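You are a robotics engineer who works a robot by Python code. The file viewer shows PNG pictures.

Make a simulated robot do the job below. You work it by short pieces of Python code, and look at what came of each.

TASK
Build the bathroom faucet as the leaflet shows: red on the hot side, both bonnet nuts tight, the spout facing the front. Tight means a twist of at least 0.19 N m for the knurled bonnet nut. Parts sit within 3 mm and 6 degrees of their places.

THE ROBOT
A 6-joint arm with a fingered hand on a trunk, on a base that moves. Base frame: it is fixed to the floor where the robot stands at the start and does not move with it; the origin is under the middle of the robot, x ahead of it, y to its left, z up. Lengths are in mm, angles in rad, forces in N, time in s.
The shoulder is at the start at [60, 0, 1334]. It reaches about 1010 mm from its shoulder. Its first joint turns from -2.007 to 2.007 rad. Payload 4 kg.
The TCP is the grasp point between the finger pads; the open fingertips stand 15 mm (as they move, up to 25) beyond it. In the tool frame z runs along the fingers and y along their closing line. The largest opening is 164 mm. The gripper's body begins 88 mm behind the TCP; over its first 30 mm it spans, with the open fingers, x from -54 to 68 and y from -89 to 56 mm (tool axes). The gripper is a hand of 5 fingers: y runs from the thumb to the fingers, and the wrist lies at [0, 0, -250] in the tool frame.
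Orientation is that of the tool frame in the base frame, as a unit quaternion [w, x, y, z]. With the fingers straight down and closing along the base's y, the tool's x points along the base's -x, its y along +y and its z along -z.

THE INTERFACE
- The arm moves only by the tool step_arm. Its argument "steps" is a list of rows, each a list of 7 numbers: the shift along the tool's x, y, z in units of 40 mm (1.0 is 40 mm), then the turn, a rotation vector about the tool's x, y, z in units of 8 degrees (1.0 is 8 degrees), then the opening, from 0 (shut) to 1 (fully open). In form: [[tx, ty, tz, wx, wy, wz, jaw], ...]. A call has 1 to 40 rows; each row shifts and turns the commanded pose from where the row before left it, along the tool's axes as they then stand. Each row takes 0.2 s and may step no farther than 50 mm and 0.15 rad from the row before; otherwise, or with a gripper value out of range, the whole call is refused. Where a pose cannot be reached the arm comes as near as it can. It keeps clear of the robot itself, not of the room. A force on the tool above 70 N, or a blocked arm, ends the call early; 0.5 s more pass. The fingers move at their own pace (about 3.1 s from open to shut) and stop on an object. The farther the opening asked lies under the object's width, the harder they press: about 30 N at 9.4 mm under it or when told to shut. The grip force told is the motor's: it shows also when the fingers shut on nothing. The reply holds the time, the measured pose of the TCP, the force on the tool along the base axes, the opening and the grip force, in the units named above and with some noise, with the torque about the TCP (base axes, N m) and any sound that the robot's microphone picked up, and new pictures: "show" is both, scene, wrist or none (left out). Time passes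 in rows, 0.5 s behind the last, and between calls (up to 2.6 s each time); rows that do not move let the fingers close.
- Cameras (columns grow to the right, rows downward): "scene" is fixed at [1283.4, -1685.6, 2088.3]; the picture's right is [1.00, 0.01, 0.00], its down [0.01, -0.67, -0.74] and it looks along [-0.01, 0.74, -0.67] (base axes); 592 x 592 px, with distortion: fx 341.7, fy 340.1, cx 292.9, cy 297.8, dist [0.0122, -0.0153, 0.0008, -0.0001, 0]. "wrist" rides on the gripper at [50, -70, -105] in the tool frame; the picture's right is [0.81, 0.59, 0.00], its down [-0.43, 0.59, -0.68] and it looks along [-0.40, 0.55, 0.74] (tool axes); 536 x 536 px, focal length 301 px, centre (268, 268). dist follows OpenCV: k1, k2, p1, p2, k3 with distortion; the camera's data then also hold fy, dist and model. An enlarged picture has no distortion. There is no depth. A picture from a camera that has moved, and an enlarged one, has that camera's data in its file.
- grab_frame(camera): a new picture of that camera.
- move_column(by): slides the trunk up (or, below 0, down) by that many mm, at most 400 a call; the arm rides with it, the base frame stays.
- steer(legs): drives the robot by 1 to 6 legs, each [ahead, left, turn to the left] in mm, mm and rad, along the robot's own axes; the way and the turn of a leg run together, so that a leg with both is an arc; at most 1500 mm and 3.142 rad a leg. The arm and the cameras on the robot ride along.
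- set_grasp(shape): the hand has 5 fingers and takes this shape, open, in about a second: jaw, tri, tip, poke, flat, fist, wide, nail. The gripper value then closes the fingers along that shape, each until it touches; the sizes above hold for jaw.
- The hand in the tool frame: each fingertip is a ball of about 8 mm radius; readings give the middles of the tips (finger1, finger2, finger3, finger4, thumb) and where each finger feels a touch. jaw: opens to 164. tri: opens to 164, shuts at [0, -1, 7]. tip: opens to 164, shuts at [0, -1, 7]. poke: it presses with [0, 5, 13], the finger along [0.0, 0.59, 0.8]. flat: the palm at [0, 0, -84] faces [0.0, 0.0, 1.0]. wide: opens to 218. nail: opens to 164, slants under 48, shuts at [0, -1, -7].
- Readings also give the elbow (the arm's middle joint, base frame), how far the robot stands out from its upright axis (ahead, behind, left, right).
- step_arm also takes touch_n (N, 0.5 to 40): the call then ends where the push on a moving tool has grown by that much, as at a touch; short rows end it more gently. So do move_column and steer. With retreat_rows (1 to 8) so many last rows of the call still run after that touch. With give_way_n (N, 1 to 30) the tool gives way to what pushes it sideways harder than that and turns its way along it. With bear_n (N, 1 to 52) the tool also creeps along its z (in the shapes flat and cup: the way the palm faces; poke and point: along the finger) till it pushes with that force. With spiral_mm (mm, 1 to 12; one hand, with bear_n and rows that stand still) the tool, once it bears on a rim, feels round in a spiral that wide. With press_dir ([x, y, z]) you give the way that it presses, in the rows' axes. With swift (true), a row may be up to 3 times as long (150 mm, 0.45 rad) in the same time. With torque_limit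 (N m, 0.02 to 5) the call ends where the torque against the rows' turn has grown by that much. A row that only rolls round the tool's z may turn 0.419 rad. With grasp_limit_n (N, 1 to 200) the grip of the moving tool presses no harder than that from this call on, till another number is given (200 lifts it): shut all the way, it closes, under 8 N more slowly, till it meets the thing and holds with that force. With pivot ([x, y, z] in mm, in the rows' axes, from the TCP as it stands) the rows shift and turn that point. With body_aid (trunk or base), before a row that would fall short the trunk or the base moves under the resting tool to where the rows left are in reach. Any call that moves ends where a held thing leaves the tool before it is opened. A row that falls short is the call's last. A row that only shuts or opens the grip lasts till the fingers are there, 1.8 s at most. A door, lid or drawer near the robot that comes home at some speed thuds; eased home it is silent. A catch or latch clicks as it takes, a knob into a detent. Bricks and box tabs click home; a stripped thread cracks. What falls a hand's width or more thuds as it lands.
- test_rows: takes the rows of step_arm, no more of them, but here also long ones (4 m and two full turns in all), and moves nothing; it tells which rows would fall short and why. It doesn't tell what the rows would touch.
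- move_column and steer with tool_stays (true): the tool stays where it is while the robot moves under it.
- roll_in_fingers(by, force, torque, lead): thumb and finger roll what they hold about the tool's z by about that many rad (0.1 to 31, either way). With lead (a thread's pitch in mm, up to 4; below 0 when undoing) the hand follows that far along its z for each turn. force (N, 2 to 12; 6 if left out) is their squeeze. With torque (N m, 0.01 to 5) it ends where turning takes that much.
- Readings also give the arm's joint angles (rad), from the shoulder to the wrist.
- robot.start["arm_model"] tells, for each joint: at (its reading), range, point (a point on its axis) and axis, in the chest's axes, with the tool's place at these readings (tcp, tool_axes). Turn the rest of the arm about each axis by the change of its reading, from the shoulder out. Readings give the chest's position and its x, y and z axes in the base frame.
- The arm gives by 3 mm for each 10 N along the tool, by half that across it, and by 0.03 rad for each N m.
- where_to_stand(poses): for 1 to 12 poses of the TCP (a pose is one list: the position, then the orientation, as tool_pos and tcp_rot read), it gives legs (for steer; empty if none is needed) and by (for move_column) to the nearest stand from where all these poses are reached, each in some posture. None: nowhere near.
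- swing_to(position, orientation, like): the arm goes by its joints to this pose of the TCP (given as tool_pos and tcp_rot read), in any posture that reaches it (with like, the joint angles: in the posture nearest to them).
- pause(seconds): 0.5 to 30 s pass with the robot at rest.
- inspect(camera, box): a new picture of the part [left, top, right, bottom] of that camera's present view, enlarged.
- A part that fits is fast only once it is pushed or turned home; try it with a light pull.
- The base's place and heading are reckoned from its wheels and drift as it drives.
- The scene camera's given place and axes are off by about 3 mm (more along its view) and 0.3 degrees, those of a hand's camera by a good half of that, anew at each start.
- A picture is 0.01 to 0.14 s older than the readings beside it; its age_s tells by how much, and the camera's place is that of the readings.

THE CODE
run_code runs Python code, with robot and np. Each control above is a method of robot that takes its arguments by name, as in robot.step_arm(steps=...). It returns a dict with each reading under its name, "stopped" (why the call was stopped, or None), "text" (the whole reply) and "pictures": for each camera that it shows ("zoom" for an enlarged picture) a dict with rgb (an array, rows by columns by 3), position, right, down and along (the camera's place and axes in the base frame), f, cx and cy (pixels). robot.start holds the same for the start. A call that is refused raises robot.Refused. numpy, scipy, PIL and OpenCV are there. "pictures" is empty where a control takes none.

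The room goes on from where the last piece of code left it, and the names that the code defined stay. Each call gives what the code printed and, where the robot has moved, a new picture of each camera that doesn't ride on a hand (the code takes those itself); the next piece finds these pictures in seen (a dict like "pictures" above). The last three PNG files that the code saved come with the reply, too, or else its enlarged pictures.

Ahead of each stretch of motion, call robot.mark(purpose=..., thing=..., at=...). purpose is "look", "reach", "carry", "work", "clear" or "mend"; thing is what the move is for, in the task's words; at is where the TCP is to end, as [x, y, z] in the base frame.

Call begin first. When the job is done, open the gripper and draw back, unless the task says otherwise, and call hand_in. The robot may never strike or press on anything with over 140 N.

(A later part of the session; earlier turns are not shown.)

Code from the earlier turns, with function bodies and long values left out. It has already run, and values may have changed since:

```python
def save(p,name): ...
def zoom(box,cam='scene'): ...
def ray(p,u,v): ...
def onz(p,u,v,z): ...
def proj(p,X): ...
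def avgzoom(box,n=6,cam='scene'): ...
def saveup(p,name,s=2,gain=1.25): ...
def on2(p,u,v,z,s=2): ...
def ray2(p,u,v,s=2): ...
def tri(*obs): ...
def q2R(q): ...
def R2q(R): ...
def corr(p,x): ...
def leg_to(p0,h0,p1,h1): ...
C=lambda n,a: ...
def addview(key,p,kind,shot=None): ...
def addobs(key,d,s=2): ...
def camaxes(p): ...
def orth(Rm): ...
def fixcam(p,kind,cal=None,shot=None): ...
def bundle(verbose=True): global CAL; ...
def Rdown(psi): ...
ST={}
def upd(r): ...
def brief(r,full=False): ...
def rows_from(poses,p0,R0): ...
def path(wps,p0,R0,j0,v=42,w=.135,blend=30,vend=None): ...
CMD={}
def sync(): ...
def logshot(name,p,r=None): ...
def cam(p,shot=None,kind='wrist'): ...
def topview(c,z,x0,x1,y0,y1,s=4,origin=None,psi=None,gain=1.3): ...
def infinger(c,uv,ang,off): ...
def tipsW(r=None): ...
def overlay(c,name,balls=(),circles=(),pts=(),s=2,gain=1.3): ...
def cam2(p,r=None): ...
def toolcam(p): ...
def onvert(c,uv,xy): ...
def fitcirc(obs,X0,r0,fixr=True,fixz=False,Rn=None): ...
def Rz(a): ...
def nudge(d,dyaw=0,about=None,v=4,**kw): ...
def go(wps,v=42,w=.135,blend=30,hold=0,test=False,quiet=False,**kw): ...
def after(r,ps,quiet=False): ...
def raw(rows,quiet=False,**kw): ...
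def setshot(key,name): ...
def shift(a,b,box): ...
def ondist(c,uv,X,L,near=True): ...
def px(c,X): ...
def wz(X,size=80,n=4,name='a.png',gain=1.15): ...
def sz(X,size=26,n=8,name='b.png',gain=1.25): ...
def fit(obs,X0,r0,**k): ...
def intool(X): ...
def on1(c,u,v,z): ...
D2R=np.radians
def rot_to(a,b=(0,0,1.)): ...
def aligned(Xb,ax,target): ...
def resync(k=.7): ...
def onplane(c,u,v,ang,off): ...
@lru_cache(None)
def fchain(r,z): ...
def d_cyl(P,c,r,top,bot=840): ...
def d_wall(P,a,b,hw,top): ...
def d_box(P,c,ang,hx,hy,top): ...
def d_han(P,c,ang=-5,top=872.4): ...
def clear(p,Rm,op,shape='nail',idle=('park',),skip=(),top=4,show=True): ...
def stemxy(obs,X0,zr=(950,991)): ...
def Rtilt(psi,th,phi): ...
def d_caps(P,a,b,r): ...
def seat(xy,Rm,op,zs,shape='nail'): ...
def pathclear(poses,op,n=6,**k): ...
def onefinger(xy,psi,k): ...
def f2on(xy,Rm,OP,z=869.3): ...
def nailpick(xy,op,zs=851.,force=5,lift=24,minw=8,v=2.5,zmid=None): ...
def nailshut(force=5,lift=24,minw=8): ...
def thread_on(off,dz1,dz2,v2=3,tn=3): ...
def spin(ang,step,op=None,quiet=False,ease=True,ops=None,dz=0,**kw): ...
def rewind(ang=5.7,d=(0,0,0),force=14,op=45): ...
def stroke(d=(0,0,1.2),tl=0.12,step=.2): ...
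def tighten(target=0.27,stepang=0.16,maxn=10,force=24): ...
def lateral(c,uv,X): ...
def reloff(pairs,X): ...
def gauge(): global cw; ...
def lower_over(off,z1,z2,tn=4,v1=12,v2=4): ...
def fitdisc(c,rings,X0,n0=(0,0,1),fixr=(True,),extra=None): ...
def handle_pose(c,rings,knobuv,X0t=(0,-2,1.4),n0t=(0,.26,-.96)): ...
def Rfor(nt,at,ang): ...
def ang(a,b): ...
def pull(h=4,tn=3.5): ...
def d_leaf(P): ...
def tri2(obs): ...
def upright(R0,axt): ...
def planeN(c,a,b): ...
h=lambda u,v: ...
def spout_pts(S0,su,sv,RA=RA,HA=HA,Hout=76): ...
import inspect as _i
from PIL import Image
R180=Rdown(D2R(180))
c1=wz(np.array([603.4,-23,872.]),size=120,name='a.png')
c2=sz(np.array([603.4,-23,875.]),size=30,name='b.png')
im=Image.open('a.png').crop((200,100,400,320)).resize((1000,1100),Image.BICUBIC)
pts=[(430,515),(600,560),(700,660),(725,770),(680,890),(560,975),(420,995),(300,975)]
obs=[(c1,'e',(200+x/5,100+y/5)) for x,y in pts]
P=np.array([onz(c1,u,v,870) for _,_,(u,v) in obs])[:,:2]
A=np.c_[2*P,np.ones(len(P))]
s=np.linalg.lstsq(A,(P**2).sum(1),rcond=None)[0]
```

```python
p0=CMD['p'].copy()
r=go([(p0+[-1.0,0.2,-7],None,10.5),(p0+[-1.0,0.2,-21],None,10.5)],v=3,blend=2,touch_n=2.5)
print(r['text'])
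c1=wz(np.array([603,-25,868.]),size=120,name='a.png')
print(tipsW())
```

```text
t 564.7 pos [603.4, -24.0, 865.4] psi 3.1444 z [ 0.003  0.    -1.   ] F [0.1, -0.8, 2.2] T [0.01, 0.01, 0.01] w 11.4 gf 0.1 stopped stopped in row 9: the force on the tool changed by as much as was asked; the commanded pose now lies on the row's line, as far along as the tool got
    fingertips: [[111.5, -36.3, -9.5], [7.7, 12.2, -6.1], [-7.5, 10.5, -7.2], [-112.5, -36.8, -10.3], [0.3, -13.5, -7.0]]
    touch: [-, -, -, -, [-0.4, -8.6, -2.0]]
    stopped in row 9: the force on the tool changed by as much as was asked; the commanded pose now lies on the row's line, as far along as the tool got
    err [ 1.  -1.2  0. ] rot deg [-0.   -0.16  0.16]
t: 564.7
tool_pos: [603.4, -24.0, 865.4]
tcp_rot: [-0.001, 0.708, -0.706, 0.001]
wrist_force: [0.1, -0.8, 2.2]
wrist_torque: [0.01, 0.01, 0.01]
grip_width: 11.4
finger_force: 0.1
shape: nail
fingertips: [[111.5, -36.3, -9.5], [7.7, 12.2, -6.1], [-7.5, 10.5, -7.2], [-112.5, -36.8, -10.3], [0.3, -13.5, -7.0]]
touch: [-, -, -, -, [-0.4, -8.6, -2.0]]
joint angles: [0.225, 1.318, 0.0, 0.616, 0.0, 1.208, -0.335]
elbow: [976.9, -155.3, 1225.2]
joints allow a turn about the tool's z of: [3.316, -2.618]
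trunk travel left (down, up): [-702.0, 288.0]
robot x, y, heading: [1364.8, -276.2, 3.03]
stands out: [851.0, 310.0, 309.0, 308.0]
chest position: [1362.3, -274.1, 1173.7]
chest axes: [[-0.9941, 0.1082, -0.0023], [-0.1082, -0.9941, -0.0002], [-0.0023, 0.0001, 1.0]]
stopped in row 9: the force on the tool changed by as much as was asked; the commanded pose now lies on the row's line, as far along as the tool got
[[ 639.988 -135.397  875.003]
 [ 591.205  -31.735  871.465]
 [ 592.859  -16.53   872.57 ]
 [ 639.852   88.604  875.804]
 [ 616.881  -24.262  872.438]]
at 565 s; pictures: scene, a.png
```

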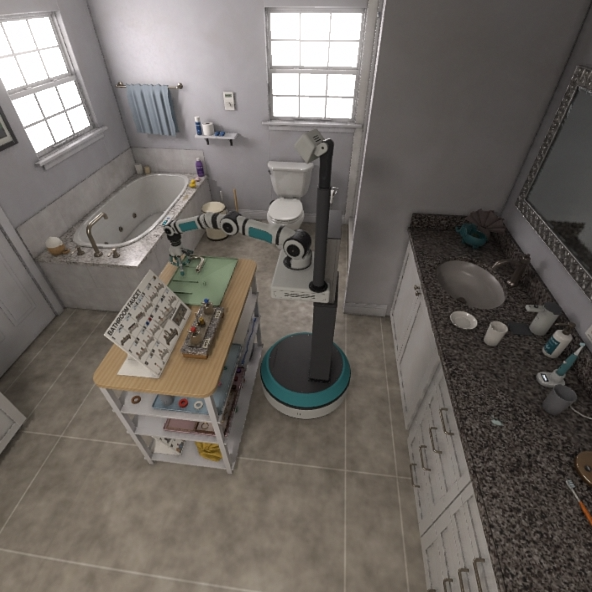

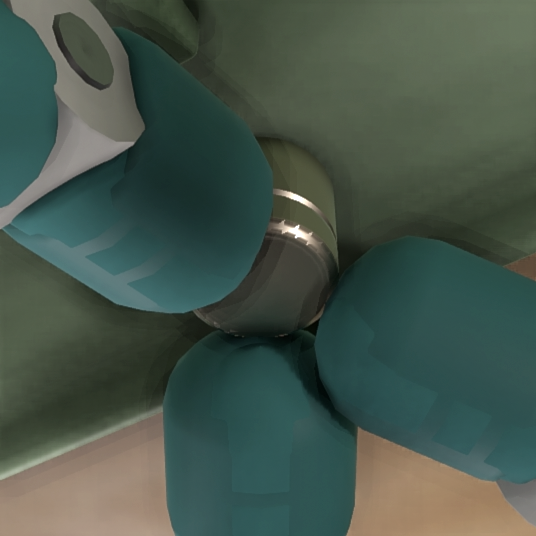

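```python
robot.mark(purpose='work',thing='knob',at=[635,-98,865.4])
z=CMD['p'][2]
r=go([(np.array([607.5,-47,z]),Rdown(D2R(188)),None),(np.array([635,-98,z]),Rdown(D2R(246)),None)],v=6,w=.11,blend=10,bear_n=2.5)
c1=wz(ST['p'],size=120,name='a.png')
c2=sz(ST['p'],size=30,name='b.png')
print(tipsW())
```

```text
t 568.4 pos [634.7, -101.1, 865.8] psi 4.2952 z [-0.003 -0.004 -1.   ] F [0.8, -0.4, 2.1] T [-0.01, -0.04, -0.02] w 10.9 gf 0.1 stopped None
    fingertips: [[111.5, -36.3, -9.5], [8.3, 10.4, -7.4], [-8.4, 10.7, -7.5], [-112.5, -36.8, -10.3], [-0.1, -14.1, -6.5]]
    touch: [-, [4.9, 6.5, -2.6], [-3.4, 7.2, -2.0], -, [0.3, -8.0, -2.2]]
    err [-0.3 -3.1  0.4] rot deg [-0.2   0.16  0.1 ]
[[ 751.372 -113.056  875.017]
 [ 638.095 -113.945  873.236]
 [ 622.706 -107.453  873.356]
 [ 546.786  -21.839  876.068]
 [ 640.339  -88.146  872.239]]
at 568 s; pictures: scene, a.png, b.png
```

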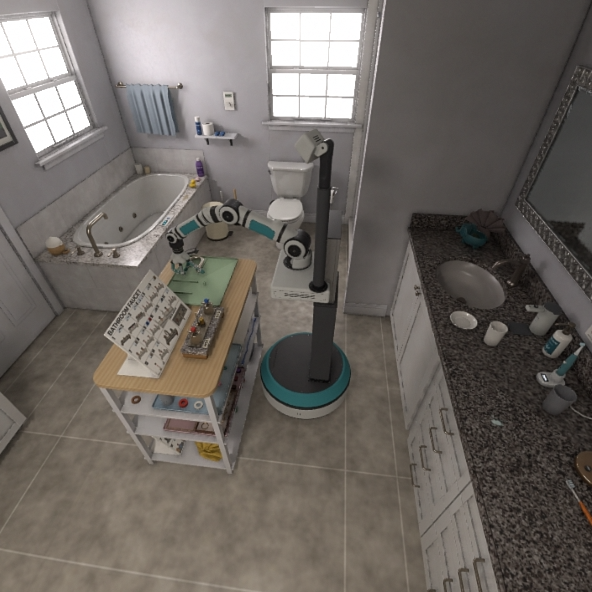

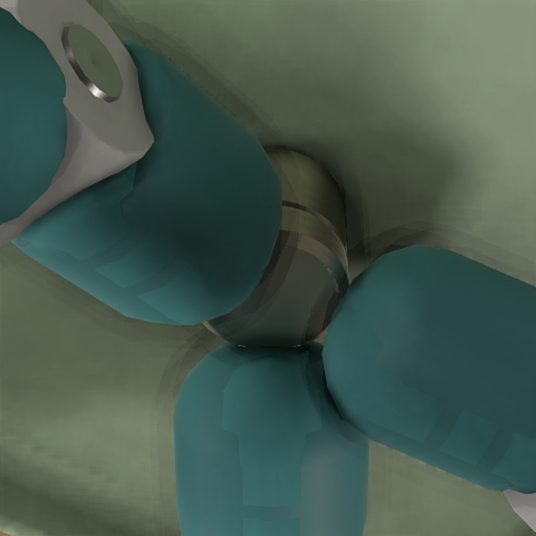

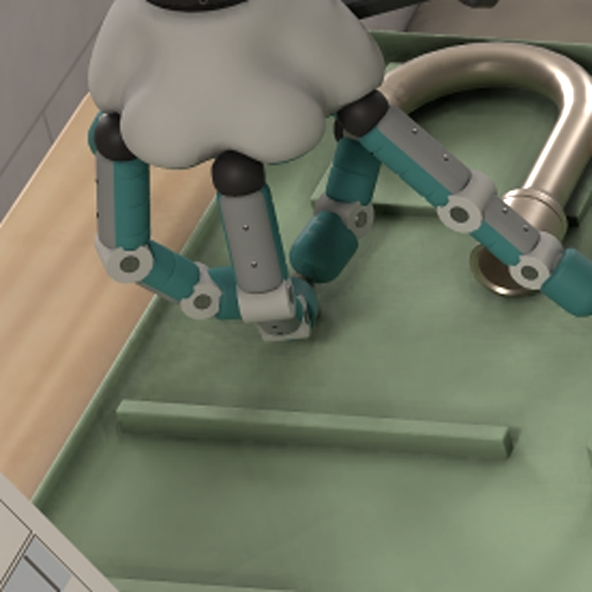

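```python
robot.mark(purpose='reach',thing='knob',at=[634.7,-101,855])
p0=CMD['p'].copy()
r=raw([((0,0,1.5),None,17),((0,0,0),None,23),((0,0,0),None,26)])
r=go([(np.r_[p0[:2],851.5],None,26)],v=3,touch_n=3)
c1=wz(ST['p']+[0,0,7],size=120,name='a.png')
print(tipsW())
```

```text
t 569.7 pos [635.0, -100.3, 865.8] psi 4.2933 z [-0.    -0.002 -1.   ] F [0.3, 0.0, 0.8] T [-0.05, -0.02, -0.04] w 25.3 gf 0.1 stopped None
    mean force: [-0.04, -0.21, 0.01]
    fingertips: [[111.5, -36.3, -9.5], [11.9, 16.5, -7.4], [-11.7, 17.1, -6.7], [-112.5, -36.8, -10.3], [-0.5, -21.4, -6.5]]
    err [ 0.  -2.3 -1.1] rot deg [-0.11  0.02 -0.01]
t 571.7 pos [636.3, -99.0, 854.3] psi 4.2933 z [-0.    -0.002 -1.   ] F [0.0, 0.0, 0.8] T [0.01, -0.02, 0.02] w 25.6 gf 0.1 stopped stopped in row 7: the force on the tool changed by as much as was asked; the commanded pose now lies on the row's line, as far along as the tool got
    fingertips: [[111.5, -36.3, -9.5], [12.1, 16.0, -7.9], [-12.1, 17.6, -7.2], [-112.5, -36.8, -10.3], [0.0, -20.6, -7.9]]
    touch: [-, -, -, -, [-0.4, -20.8, -0.2]]
    stopped in row 7: the force on the tool changed by as much as was asked; the commanded pose now lies on the row's line, as far along as the tool got
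    err [ 1.3 -1.   0. ] rot deg [-0.11  0.02 -0.01]
[[ 752.926 -111.198  863.775]
 [ 640.845 -118.524  862.236]
 [ 618.088 -110.139  861.529]
 [ 548.517  -19.583  864.481]
 [ 644.686  -80.168  862.16 ]]
at 572 s; pictures: scene, a.png
```

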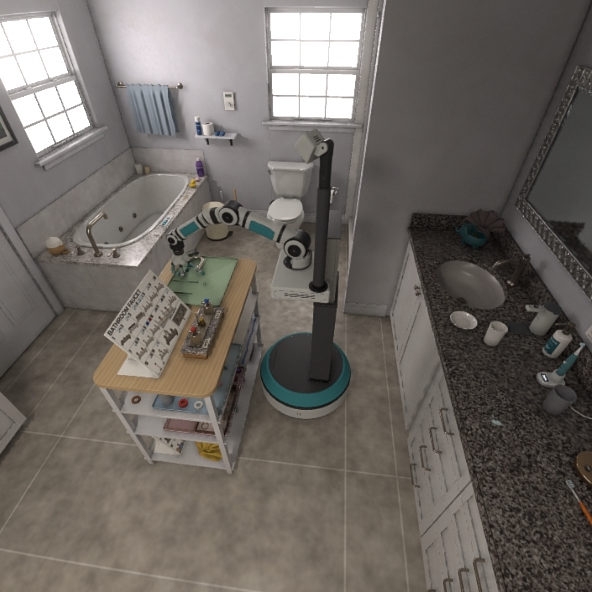

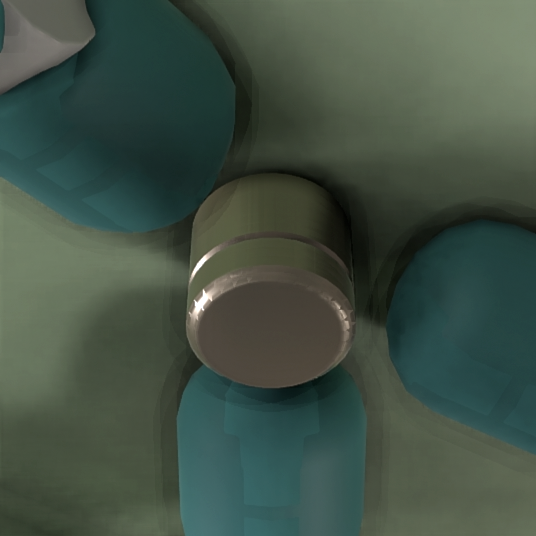

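```python
Image.open('a.png').save('knob_ref.png'); cref=c1
robot.mark(purpose='carry',thing='knob',at=[836.5,-578,1000])
r=nailshut(force=7,lift=24)
print(r['text'])
c1=wz(ST['p']+[0,0,7],size=120,name='a.png')
```

```text
t 573.4 pos [636.9, -99.9, 854.3] psi 4.2933 z [ 0.004 -0.001 -1.   ] F [1.8, 0.1, 4.2] T [0.11, -0.15, -0.02] w 12.4 gf 6.8 stopped None
    mean force: [0.37, -0.31, 3.17]
    fingertips: [[106.9, -33.9, -5.5], [8.1, 10.8, -8.6], [-7.4, 11.2, -8.5], [-102.9, -33.5, -1.7], [0.1, -12.7, -7.4]]
    touch: [[106.9, -34.3, 0.5], [5.4, 6.1, -8.9], [-4.6, 7.1, -8.4], [-102.7, -33.0, 3.6], [0.1, -8.4, -9.2]]
    err [ 1.9 -1.9  0. ] rot deg [-0.05 -0.22 -0.01]
t 574.7 pos [636.0, -98.5, 880.8] psi 4.2933 z [-0.    -0.002 -1.   ] F [0.6, 1.2, -0.7] T [-0.01, 0.03, 0.02] w 12.4 gf 7.1 stopped None
    fingertips: [[90.6, -28.6, 4.5], [8.1, 10.8, -8.6], [-7.4, 11.2, -8.5], [-99.5, -33.7, -0.5], [0.1, -12.7, -7.4]]
    touch: [-, [4.9, 5.7, -9.2], [-4.2, 7.0, -8.7], -, [0.1, -7.7, -8.6]]
    err [-0.9  1.4 -2.5] rot deg [-0.06  0.25 -0.  ]
t: 574.7
tool_pos: [636.0, -98.5, 880.8]
tcp_rot: [0.001, 0.978, -0.208, 0.0]
wrist_force: [0.6, 1.2, -0.7]
wrist_torque: [-0.01, 0.03, 0.02]
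grip_width: 12.4
finger_force: 7.1
shape: nail
fingertips: [[90.6, -28.6, 4.5], [8.1, 10.8, -8.6], [-7.4, 11.2, -8.5], [-99.5, -33.7, -0.5], [0.1, -12.7, -7.4]]
touch: [-, [4.9, 5.7, -9.2], [-4.2, 7.0, -8.7], -, [0.1, -7.7, -8.6]]
joint angles: [0.14, 1.051, 0.0, 1.08, 0.003, 1.007, -1.401]
elbow: [991.6, -187.9, 1316.7]
joints allow a turn about the tool's z of: [4.363, -1.571]
trunk travel left (down, up): [-702.0, 288.0]
robot x, y, heading: [1364.7, -276.2, 3.03]
stands out: [844.0, 310.0, 309.0, 308.0]
chest position: [1362.2, -274.3, 1173.7]
chest axes: [[-0.9941, 0.1082, -0.0023], [-0.1082, -0.9941, -0.0004], [-0.0024, -0.0002, 1.0]]
at 575 s; pictures: scene, knob_ref.png, a.png
```

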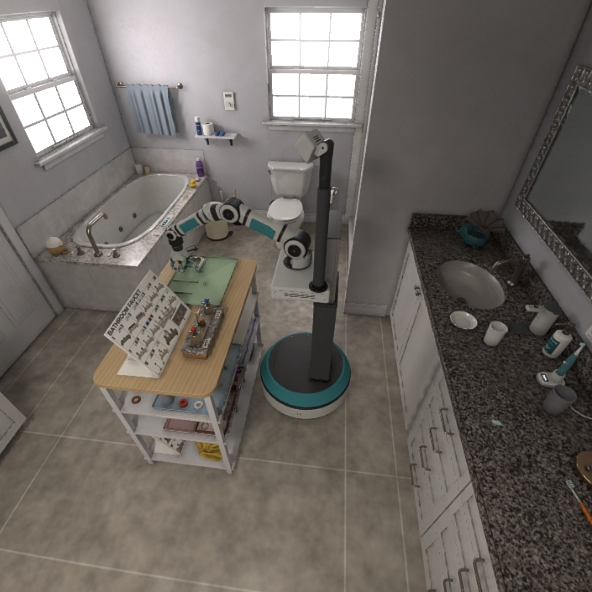

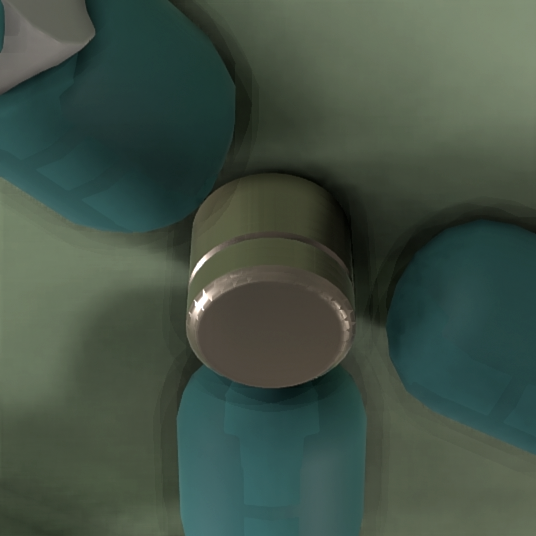

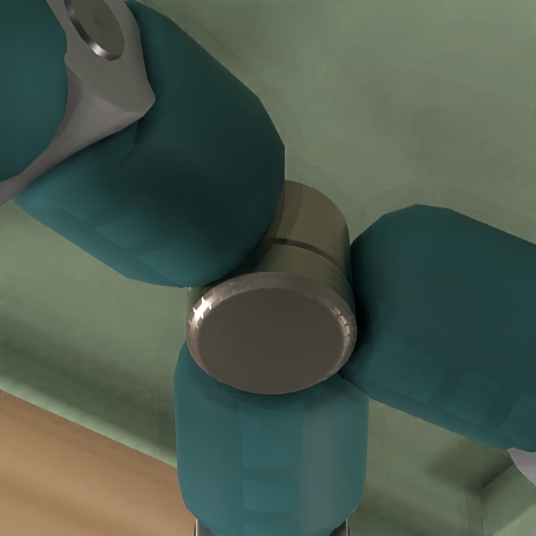

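```python
R222=Rdown(D2R(222))
RT=np.array([836.1,-577.6,998.])
poses=[(CMD['p'],CMD['R']),(np.array([650,-115,950.]),CMD['R']),(np.array([800,-330,1040.]),Rdown(D2R(232))),(np.array([836.1,-560,1045.]),R222),(np.array([836.1,-577.6,1028.]),R222)]
print(pathclear(poses,12,n=10,idle=('park','creep')))
print(clear([836.1,-577.6,986],R222,12,idle=('park','creep')))
go([(p,Rm,None) for p,Rm in poses[1:]]+[(np.array([836.1,-577.6,985.]),None,None)],v=36,test=True)
```

```text
[(14.6, 'rim-x', 'f4c-d', 0.0), (70.1, 'spout', 'f1c-d', 0.0), (42.0, 'cold', 'f1c-d', 0.44), (51.6, 'cold', 'f4c-d', 1.0)]
[(32.3, 'cold', 'f4c-d'), (35.5, 'hot', 'f2-m'), (54.3, 'tube', 'f2-d'), (66.3, 'plate', 'f1c-d')]
20 rows every row is in reach
fingertips at the last pose, as now bent (base frame): [[917.0, -624.0, 978.0], [833.0, -590.0, 991.0], [822.0, -578.0, 991.0], [793.0, -480.0, 983.0], [845.0, -568.0, 991.0]]
at 575 s; pictures: scene
```

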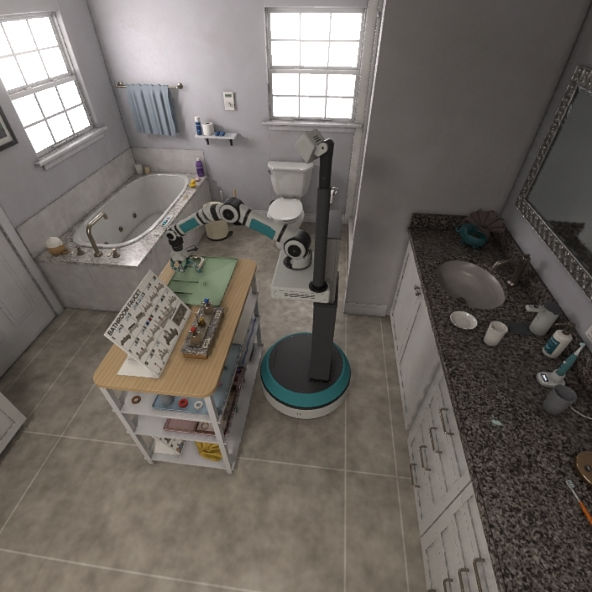

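```python
r=go([(p,Rm,None) for p,Rm in poses[1:]],v=36,blend=40)
c1=wz(np.array([836.1,-577.6,1010.]),size=130,name='a.png')
c2=sz(np.array([836.1,-577.6,1010.]),size=27,name='b.png')
print(proj(c1,RT),proj(c2,RT),proj(c1,ST['p']),proj(c2,ST['p']))
c3=sz(np.array([690,-560,960.]),size=98,name='c.png')
```

```text
t 579.4 pos [834.9, -576.2, 1027.3] psi 3.8808 z [-0.003 -0.003 -1.   ] F [0.1, 0.2, -1.3] T [0.0, -0.04, 0.0] w 12.8 gf 6.9 stopped None
    fingertips: [[89.4, -29.4, 5.1], [8.9, 10.4, -8.0], [-7.4, 11.2, -8.5], [-99.5, -33.7, -0.5], [0.1, -12.7, -7.4]]
    touch: [-, [5.1, 6.0, -9.8], [-3.6, 7.1, -8.6], -, [-0.1, -8.0, -9.0]]
    err [-1.2  1.4 -0.7] rot deg [-0.16  0.2   0.35]
[267.267 212.5  ] [302.118 325.826] [254.885 367.92 ] [280.224 251.11 ]
at 579 s; pictures: scene, a.png, b.png, c.png
```

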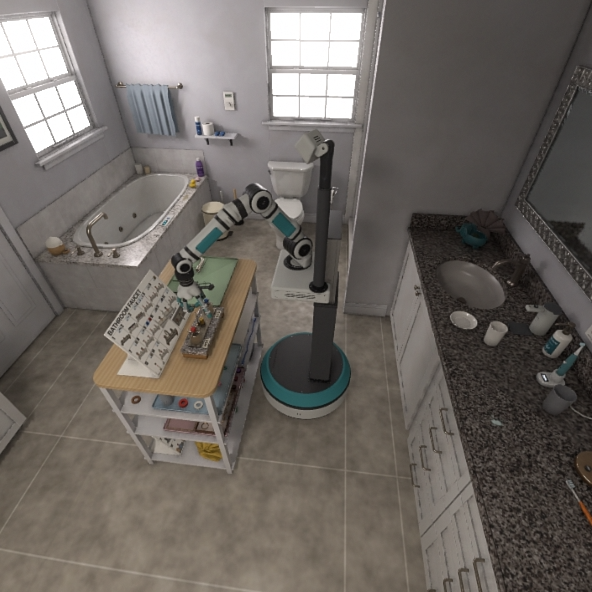

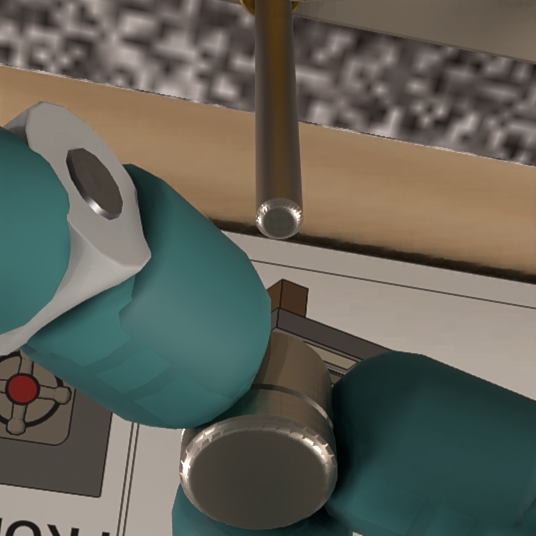

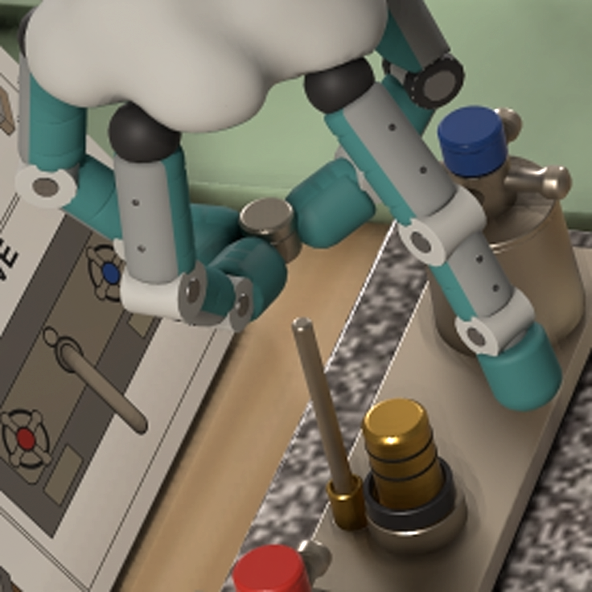

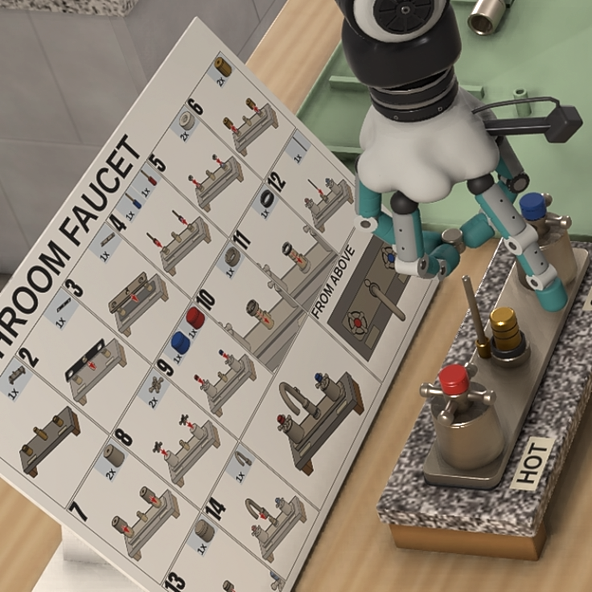

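```python
Xr=tri2([(c1,(279.5,218.5)),(c2,(303,322.5))]); print('rod',Xr)
Xk=tri2([(c1,(259,477)),(c2,(266,214.5))]); print('knob top',Xk)
print(reloff([(c1,(259,477),(279.5,218.5)),(c2,(266,214.5),(303,322.5))],RT+[0,0,20])[0])
print('rod by wrist only',onz(c1,279.5,218.5,998),'knob top by wrist only',onz(c1,259,477,ST['p'][2]+14.3))
Xt=tri2([(c1,(273,-8)),(c2,(343,486))]); print('tube',Xt)
cK1,cK2=c1,c2
p=avgzoom([126,338,162,374],n=8); saveup(p,'c.png',1,1.2)
```

```text
rod (array([ 837.183, -578.987, 1000.757]), [array([ 0.1, -0.2]), array([-0.1, -0.1])])
knob top (array([ 833.741, -576.816, 1042.744]), [array([ 0.6, -1.4]), array([-0.4, -0.4])])
[ 3.416 -2.253]
rod by wrist only [ 835.388 -579.231  998.   ] knob top by wrist only [ 832.413 -576.901 1041.6  ]
tube (array([ 836.111, -578.973,  930.982]), [array([ 0.1, -0.5]), array([-0.2, -0.1])])
at 579 s; pictures: c.png
```

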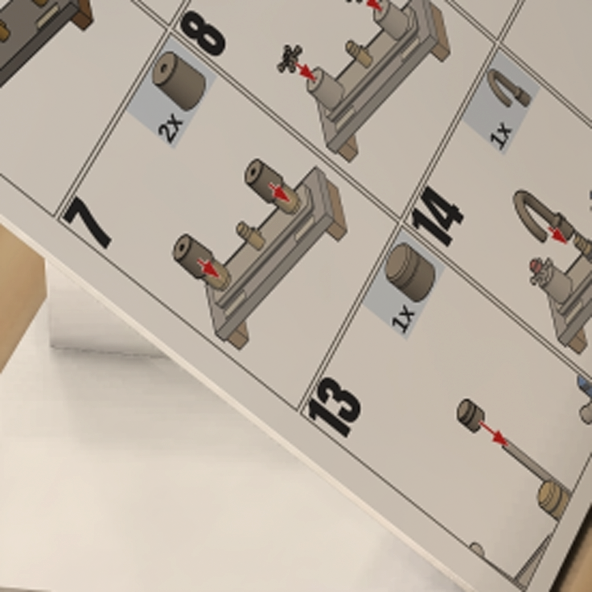

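```python
want=ST['p'][:2]+np.array([3.4,-2.2]); print(want)
p0=CMD['p'].copy()
r=go([(p0+[3.4,-2.2,-9],None,None),(p0+[3.4,-2.2,-21.5],None,None)],v=6,blend=3,touch_n=2)
print(want-ST['p'][:2])
c1=wz(np.array([836.1,-577.6,1004.]),size=130,name='a.png')
c2=sz(np.array([836.1,-577.6,1010.]),size=27,name='b.png')
```

```text
[ 838.3 -578.4]
t 580.9 pos [839.3, -577.5, 1004.6] psi 3.8782 z [-0.006 -0.004 -1.   ] F [0.3, -0.3, 0.0] T [-0.01, 0.02, 0.01] w 12.5 gf 7.1 stopped None
    fingertips: [[89.4, -29.4, 5.1], [8.2, 11.0, -8.5], [-7.4, 11.2, -8.5], [-99.5, -33.7, -0.5], [0.1, -12.7, -7.4]]
    touch: [-, [4.2, 5.9, -8.5], [-3.7, 7.1, -8.6], -, [0.5, -8.0, -8.9]]
    err [-0.2  2.3 -1.9] rot deg [-0.22  0.35  0.2 ]
[-1.  -0.9]
at 581 s; pictures: scene, a.png, b.png
```

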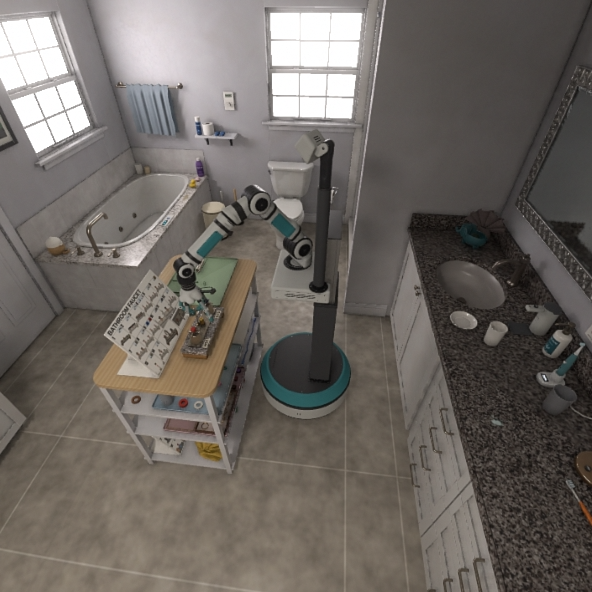

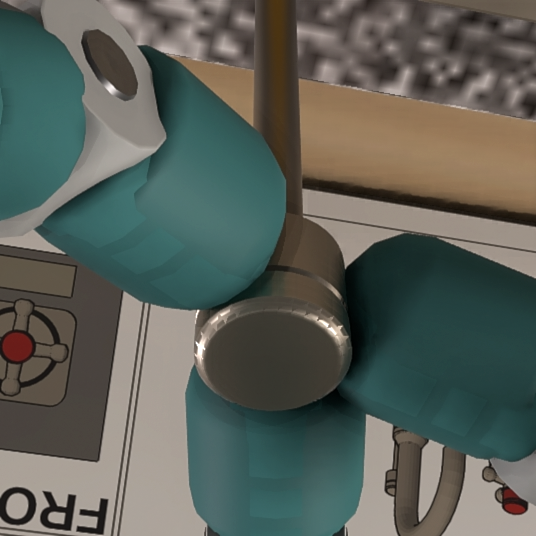

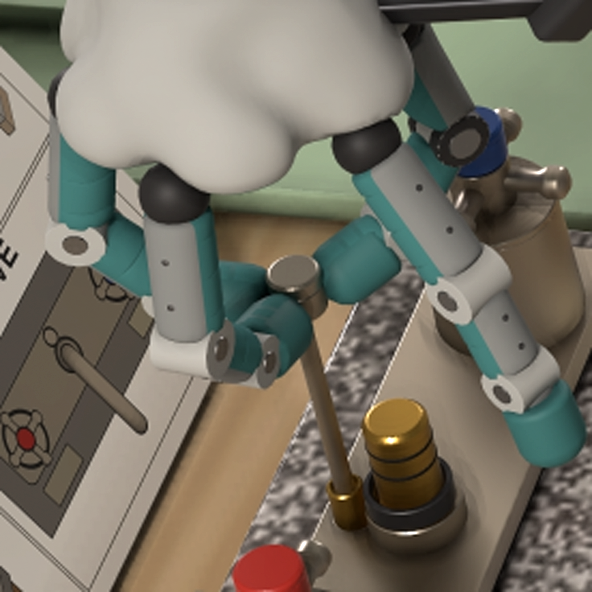

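```python
def blobc(name,box,s=8,out='c.png'):
    im=Image.open(name).crop(box); im.resize((im.width*s,im.height*s),Image.BICUBIC).save(out)
blobc('b.png',(255,240,345,360),8,'c.png')
Xk=tri2([(c1,(273.5,359)),(c2,(293,272.5))]); print(Xk)
print('rod',Xr[0]-Xk[0])
# rod sides in this wrist picture
for z in (1000.7,990,975,960): print(z,proj(c1,np.r_[Xr[0][:2],z]))
print(proj(c1,Xk[0]-[0,0,14.5]),proj(c2,Xk[0]-[0,0,14.5]))
im=np.array(Image.open('a.png').convert('L')).astype(float)
for y in (60,120,150,170): print(y,im[y,248:308:2].astype(int))
```

```text
(array([ 837.809, -577.945, 1020.173]), [array([-0.5,  1.2]), array([0.3, 0.3])])
rod [ -0.626  -1.042 -19.416]
1000.7 [281.435 242.391]
990 [280.877 184.985]
975 [280.187 114.073]
960 [279.586  52.361]
[272.837 266.241] [302.657 308.154]
60 [89 85 83 92 83 75 67 59 52 50 49 51 53 52 53 53 53 53 51 49 48 50 52 57 62 78 76 73 71 68]
120 [133 135 136  91  83  75  65  57  50  46  49  52  53  54  54  55  58  57  55  52  51  50  51  54  59  60 134 132 133 132]
150 [ 80  79  78  77  76  76  76  76  76  74  72  73  45  47  50  52  52  53  54  53  52  51  52  53  57  64  78 124 123 124]
170 [ 86  86  85  84  84  84  83  82  82  82  82  80  80  80  80  82  85  46  48  52  52  54  52  53  57  61  70 104 101 103]
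at 581 s; pictures: c.png
```

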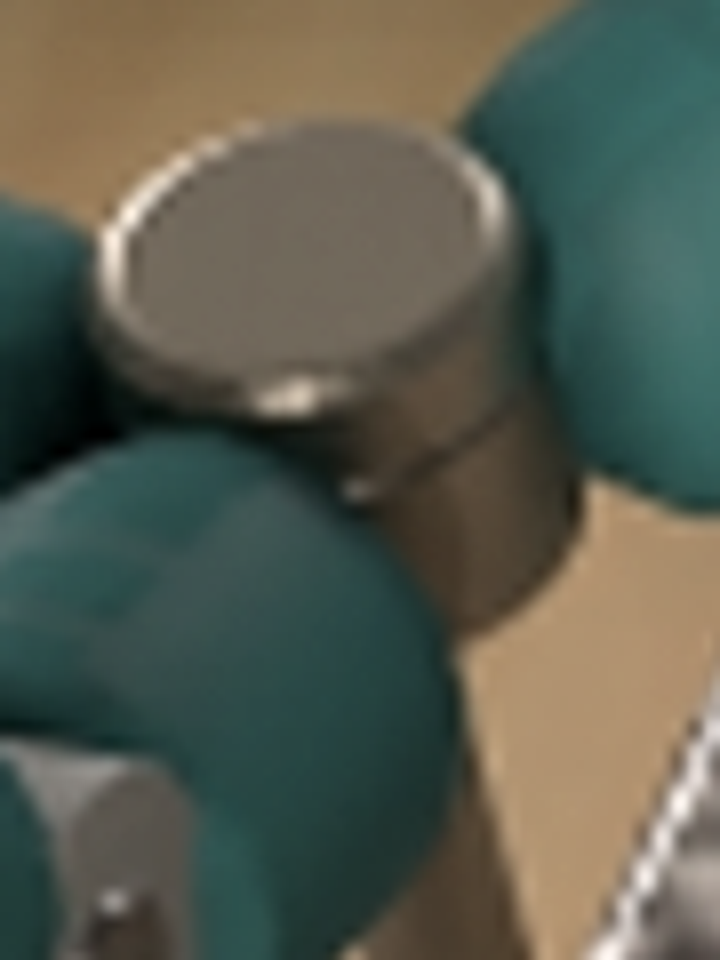

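```python
robot.mark(purpose='work',thing='knob',at=[838.6,-578.2,990])
want=ST['p'][:2]+np.array([-.7,-.7]); p0=CMD['p'].copy()
r=go([(p0+[-.7,-.7,-2],None,None),(p0+[-.7,-.7,-19],None,None)],v=2,blend=1,touch_n=3)
print(want,r['text'])
c1=wz(np.array([836.1,-577.6,1004.]),size=130,name='a.png')
c2=sz(np.array([836.1,-577.6,1010.]),size=27,name='b.png')
```

```text
t 583.6 pos [836.8, -580.5, 990.0] psi 3.8782 z [-0.006 -0.004 -1.   ] F [0.2, 0.1, 1.9] T [0.0, 0.0, 0.0] w 12.5 gf 6.3 stopped stopped in row 11: the force on the tool changed by as much as was asked; the commanded pose now lies on the row's line, as far along as the tool got
    fingertips: [[89.4, -29.4, 5.1], [8.2, 11.0, -8.5], [-7.4, 11.2, -8.5], [-99.5, -33.7, -0.5], [0.1, -12.7, -7.4]]
    touch: [-, [4.2, 6.5, -7.8], [-4.5, 7.1, -8.4], -, [-0.3, -6.8, -8.9]]
    stopped in row 11: the force on the tool changed by as much as was asked; the commanded pose now lies on the row's line, as far along as the tool got
    err [-2.  0.  0.] rot deg [-0.22  0.35  0.2 ]
[ 838.6 -578.2] t: 583.6
tool_pos: [836.8, -580.5, 990.0]
tcp_rot: [0.003, 0.914, -0.405, -0.002]
wrist_force: [0.2, 0.1, 1.9]
wrist_torque: [0.0, 0.0, 0.0]
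grip_width: 12.5
finger_force: 6.3
shape: nail
fingertips: [[89.4, -29.4, 5.1], [8.2, 11.0, -8.5], [-7.4, 11.2, -8.5], [-99.5, -33.7, -0.5], [0.1, -12.7, -7.4]]
touch: [-, [4.2, 6.5, -7.8], [-4.5, 7.1, -8.4], -, [-0.3, -6.8, -8.9]]
joint angles: [-0.693, 0.539, 0.0, 1.684, 0.002, 0.911, -0.154]
elbow: [1129.9, -385.8, 1457.0]
joints allow a turn about the tool's z of: [3.142, -2.793]
trunk travel left (down, up): [-702.0, 288.0]
robot x, y, heading: [1364.7, -276.2, 3.03]
stands out: [563.0, 310.0, 431.0, 308.0]
chest position: [1363.8, -277.0, 1174.0]
chest axes: [[-0.9941, 0.1082, -0.0012], [-0.1082, -0.9941, -0.0021], [-0.0014, -0.0019, 1.0]]
stopped in row 11: the force on the tool changed by as much as was asked; the commanded pose now lies on the row's line, as far along as the tool got
at 584 s; pictures: scene, a.png, b.png
```

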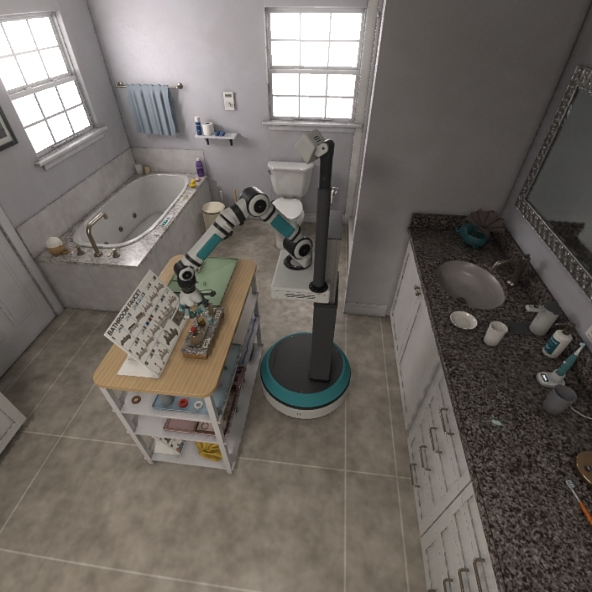

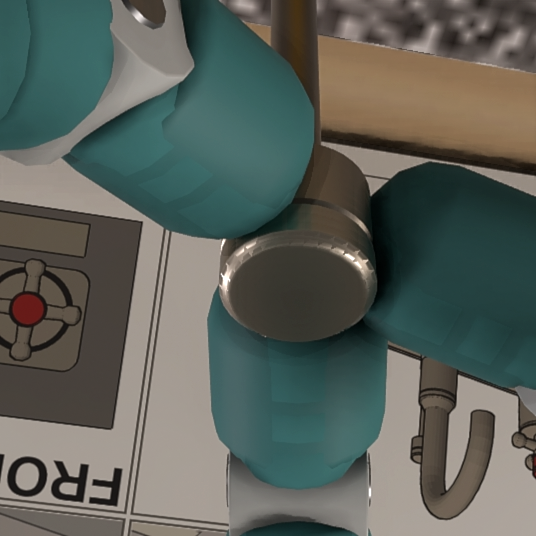

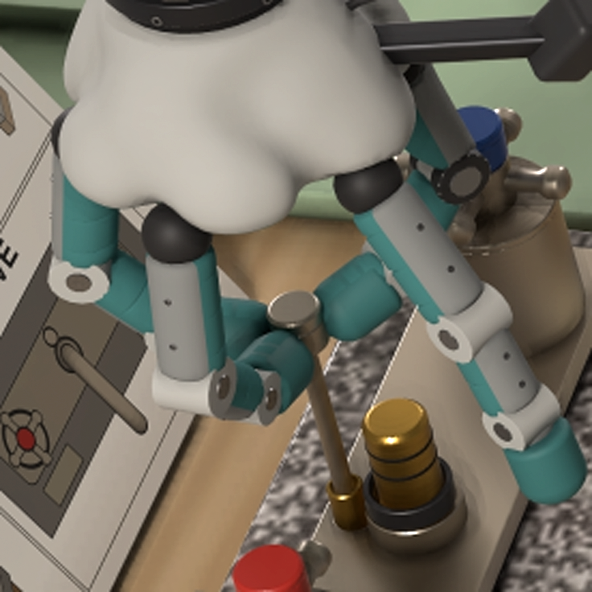

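```python
r=raw([((0,0,-.7),None,None)]*7,touch_n=7)
print(r['text'])
```

```text
t 585.3 pos [836.6, -580.5, 988.6] psi 3.8782 z [-0.007 -0.006 -1.   ] F [-0.4, 0.8, 7.2] T [-0.02, 0.01, -0.03] w 12.6 gf 6.9 stopped None
    fingertips: [[89.4, -29.4, 5.1], [8.2, 11.0, -8.5], [-7.4, 11.2, -8.5], [-99.5, -33.7, -0.5], [0.5, -13.4, -9.5]]
    touch: [-, [3.7, 6.1, -8.2], [-3.6, 7.2, -7.7], -, [-0.2, -8.3, -8.0]]
    err [-2.2  0.   3.5] rot deg [-0.33  0.4   0.2 ]
t: 585.3
tool_pos: [836.6, -580.5, 988.6]
tcp_rot: [0.004, 0.914, -0.405, -0.002]
wrist_force: [-0.4, 0.8, 7.2]
wrist_torque: [-0.02, 0.01, -0.03]
grip_width: 12.6
finger_force: 6.9
shape: nail
fingertips: [[89.4, -29.4, 5.1], [8.2, 11.0, -8.5], [-7.4, 11.2, -8.5], [-99.5, -33.7, -0.5], [0.5, -13.4, -9.5]]
touch: [-, [3.7, 6.1, -8.2], [-3.6, 7.2, -7.7], -, [-0.2, -8.3, -8.0]]
joint angles: [-0.693, 0.543, 0.0, 1.682, 0.002, 0.906, -0.154]
elbow: [1126.4, -386.5, 1460.0]
joints allow a turn about the tool's z of: [3.142, -2.793]
trunk travel left (down, up): [-702.0, 288.0]
robot x, y, heading: [1364.7, -276.2, 3.03]
stands out: [563.0, 310.0, 431.0, 308.0]
chest position: [1364.2, -276.8, 1174.1]
chest axes: [[-0.9941, 0.1082, -0.0008], [-0.1082, -0.9941, -0.0018], [-0.001, -0.0017, 1.0]]
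at 585 s; pictures: scene
```

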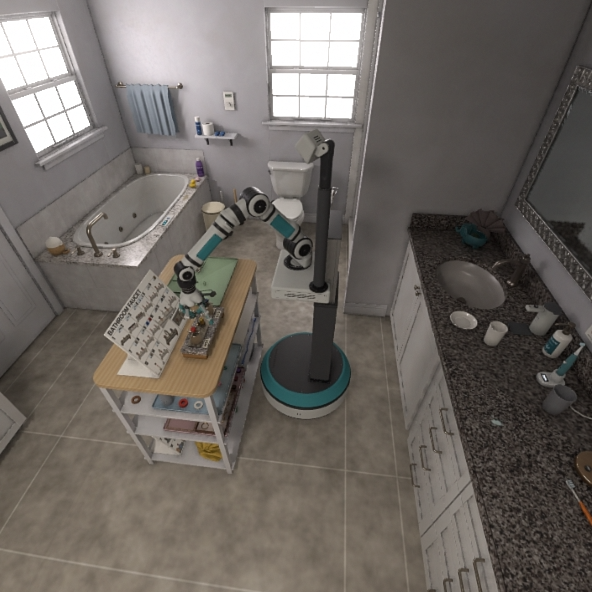

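```python
c2=sz(np.array([836.1,-577.6,1010.]),size=27,name='b0.png')
r=raw([(None,None,0)]*8,grasp_limit_n=13,bear_n=14)
print(r['text'])
c2=sz(np.array([836.1,-577.6,1010.]),size=27,name='b1.png')
W=Image.new('RGB',(1440,960))
for i,n in enumerate(('b0.png','b1.png')): W.paste(Image.open(n).crop((255,270,345,390)).resize((720,960),Image.BICUBIC),(720*i,0))
W.save('c.png')
```

```text
t 587.1 pos [837.6, -578.9, 985.2] psi 3.8782 z [-0.009 -0.005 -1.   ] F [0.1, -0.3, 11.4] T [-0.02, 0.02, 0.01] w 14.7 gf 13.0 stopped None
    mean force: [0.02, -0.08, 10.23]
    fingertips: [[90.1, -29.8, 5.0], [7.6, 10.0, -9.9], [-8.3, 11.5, -10.1], [-99.5, -33.7, -0.5], [0.6, -12.1, -9.8]]
    touch: [-, [4.4, 5.7, -10.4], [-3.9, 6.3, -10.2], -, [0.2, -8.5, -10.4]]
    heard: snap
    err [-1.2  1.6  0.1] rot deg [-0.28  0.5   0.2 ]
t: 587.1
tool_pos: [837.6, -578.9, 985.2]
tcp_rot: [0.004, 0.914, -0.405, -0.003]
wrist_force: [0.1, -0.3, 11.4]
mean force: [0.02, -0.08, 10.23]
wrist_torque: [-0.02, 0.02, 0.01]
grip_width: 14.7
finger_force: 13.0
shape: nail
fingertips: [[90.1, -29.8, 5.0], [7.6, 10.0, -9.9], [-8.3, 11.5, -10.1], [-99.5, -33.7, -0.5], [0.6, -12.1, -9.8]]
touch: [-, [4.4, 5.7, -10.4], [-3.9, 6.3, -10.2], -, [0.2, -8.5, -10.4]]
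joint angles: [-0.695, 0.552, 0.0, 1.686, 0.002, 0.894, -0.154]
elbow: [1124.9, -384.5, 1454.2]
joints allow a turn about the tool's z of: [3.142, -2.793]
trunk travel left (down, up): [-702.0, 288.0]
robot x, y, heading: [1364.7, -276.2, 3.03]
stands out: [562.0, 310.0, 431.0, 308.0]
chest position: [1364.9, -276.3, 1174.0]
chest axes: [[-0.9941, 0.1082, -0.0005], [-0.1082, -0.9941, -0.0016], [-0.0007, -0.0016, 1.0]]
heard: snap
at 587 s; pictures: scene, b0.png, b1.png, c.png
```

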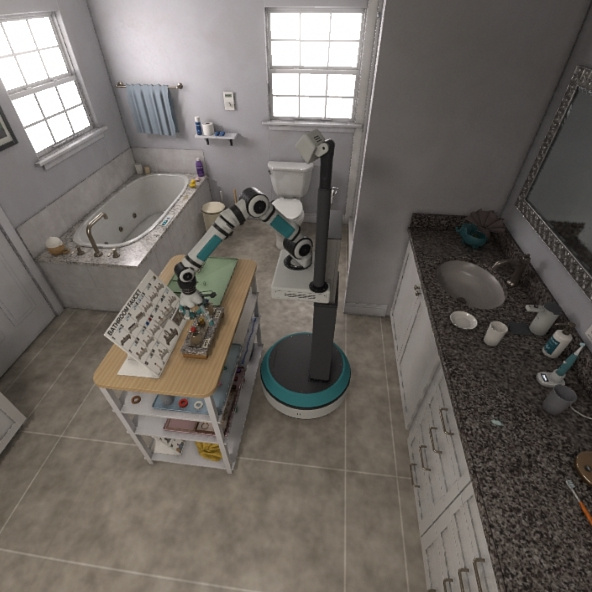

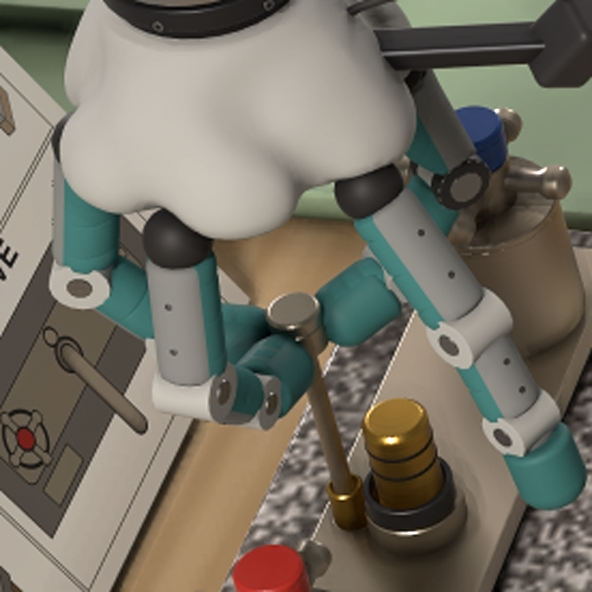

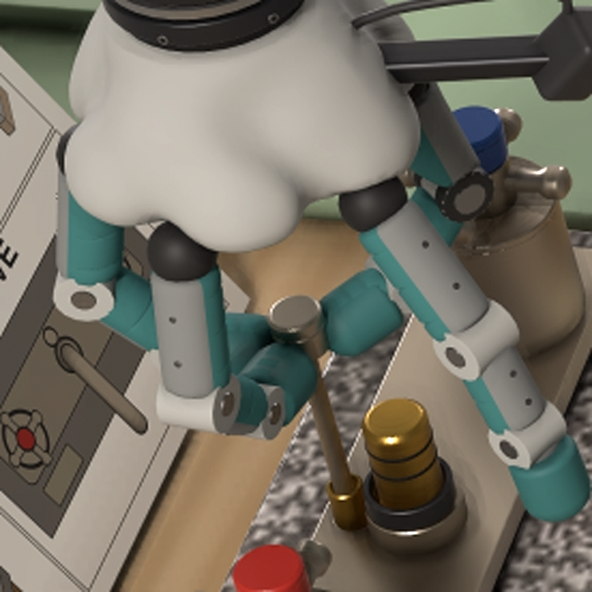

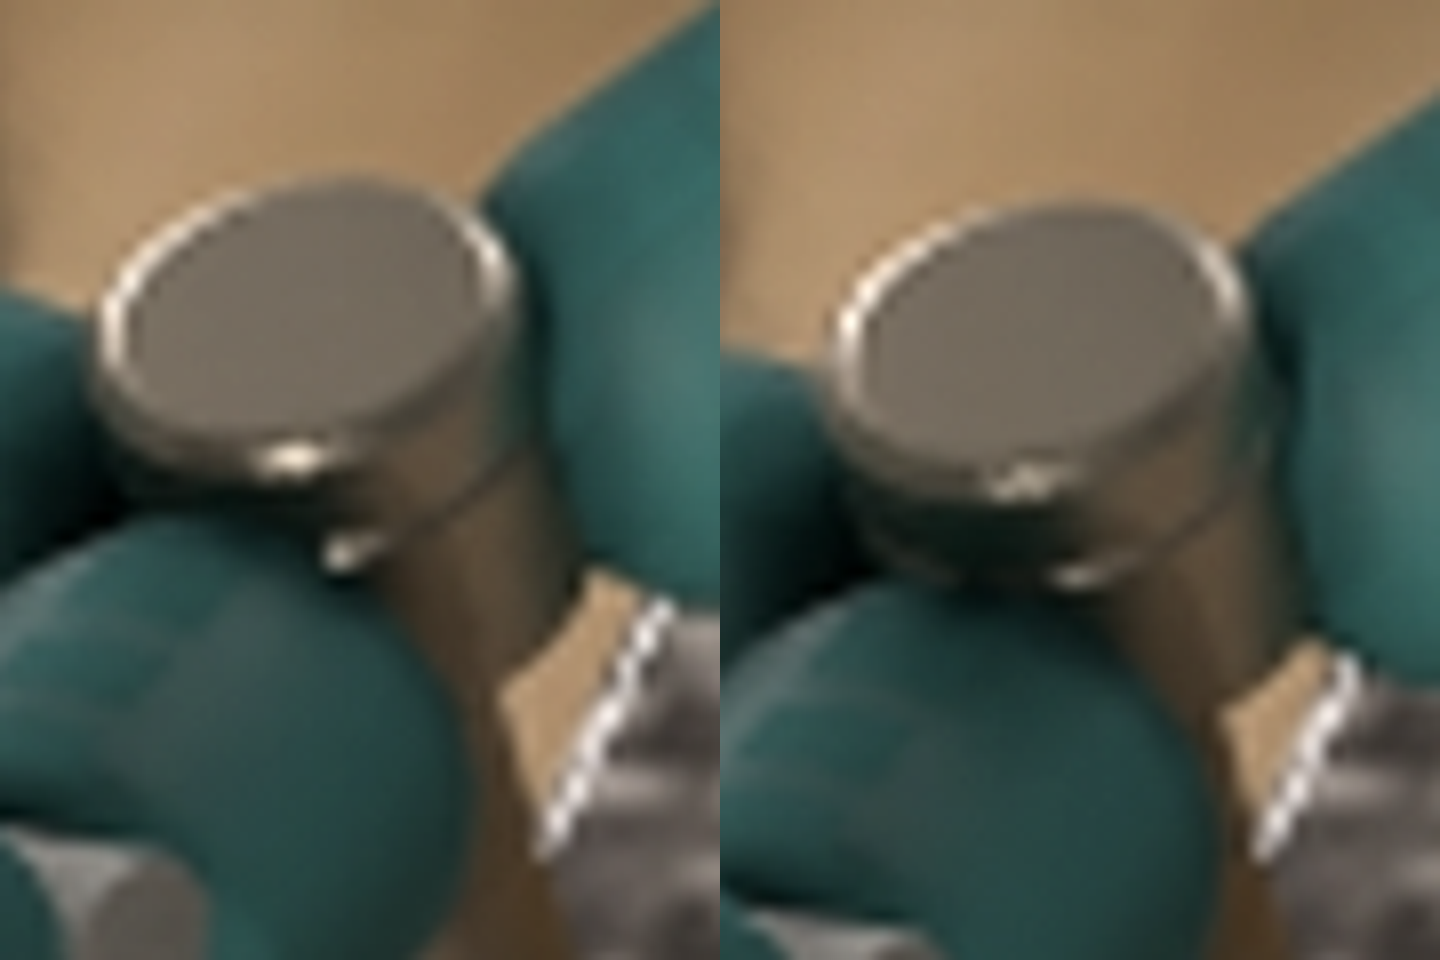

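```python
r=raw([((0,0,1.5),None,None)]*3+[(None,None,None)]*3)
f0=r.get('mean force'); 
r=raw([((0,0,1.),None,None)]*6,touch_n=3)
r=robot.pause(seconds=1.0); upd(r); print(r['text'])
c2=sz(np.array([836.1,-577.6,1010.]),size=27,name='b1.png')
```

```text
t 588.4 pos [838.2, -579.4, 985.3] psi 3.8782 z [-0.006 -0.004 -1.   ] F [-0.2, -0.2, 4.8] T [-0.01, 0.01, -0.02] w 13.9 gf 12.9 stopped None
    mean force: [0.25, 0.09, 5.45]
    fingertips: [[88.7, -29.1, 4.6], [7.5, 9.7, -8.9], [-7.6, 11.5, -9.0], [-99.5, -33.7, -0.5], [0.1, -13.2, -8.4]]
    touch: [-, [3.5, 5.7, -8.4], [-3.6, 6.1, -8.7], -, [0.6, -7.6, -8.5]]
    err [-0.6  1.1 -4.3] rot deg [-0.22  0.35  0.2 ]
t 590.1 pos [837.2, -579.4, 988.4] psi 3.8782 z [-0.006 -0.004 -1.   ] F [0.8, -0.1, -0.2] T [0.02, 0.02, -0.03] w 12.5 gf 13.4 stopped None
    fingertips: [[88.7, -29.1, 4.6], [8.3, 9.1, -9.0], [-8.5, 10.2, -7.9], [-99.5, -33.7, -0.5], [-0.6, -12.7, -7.7]]
    touch: [-, [3.9, 5.9, -8.4], [-4.3, 6.4, -8.3], -, [-0.4, -8.5, -8.7]]
    err [-1.6  1.1 -7.2] rot deg [-0.22  0.35  0.2 ]
t: 591.1
tool_pos: [837.3, -579.4, 988.5]
tcp_rot: [0.003, 0.914, -0.405, -0.002]
wrist_force: [0.0, -0.3, -0.3]
mean force: [0.0, -0.08, -0.29]
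wrist_torque: [-0.03, 0.02, 0.01]
grip_width: 12.5
finger_force: 13.0
shape: nail
fingertips: [[88.7, -29.1, 4.6], [8.3, 9.1, -9.0], [-8.5, 10.2, -7.9], [-99.5, -33.7, -0.5], [-0.6, -12.7, -7.7]]
touch: [-, [4.1, 5.6, -8.4], [-5.3, 6.6, -8.1], -, [0.2, -8.1, -7.6]]
joint angles: [-0.693, 0.543, 0.0, 1.686, 0.002, 0.906, -0.154]
elbow: [1128.2, -384.7, 1458.7]
trunk travel left (down, up): [-702.0, 288.0]
robot x, y, heading: [1364.7, -276.2, 3.03]
stands out: [562.0, 310.0, 430.0, 308.0]
chest position: [1364.4, -276.6, 1173.7]
chest axes: [[-0.9941, 0.1082, -0.0013], [-0.1082, -0.9941, -0.0022], [-0.0015, -0.002, 1.0]]
at 591 s; pictures: scene, b1.png
```

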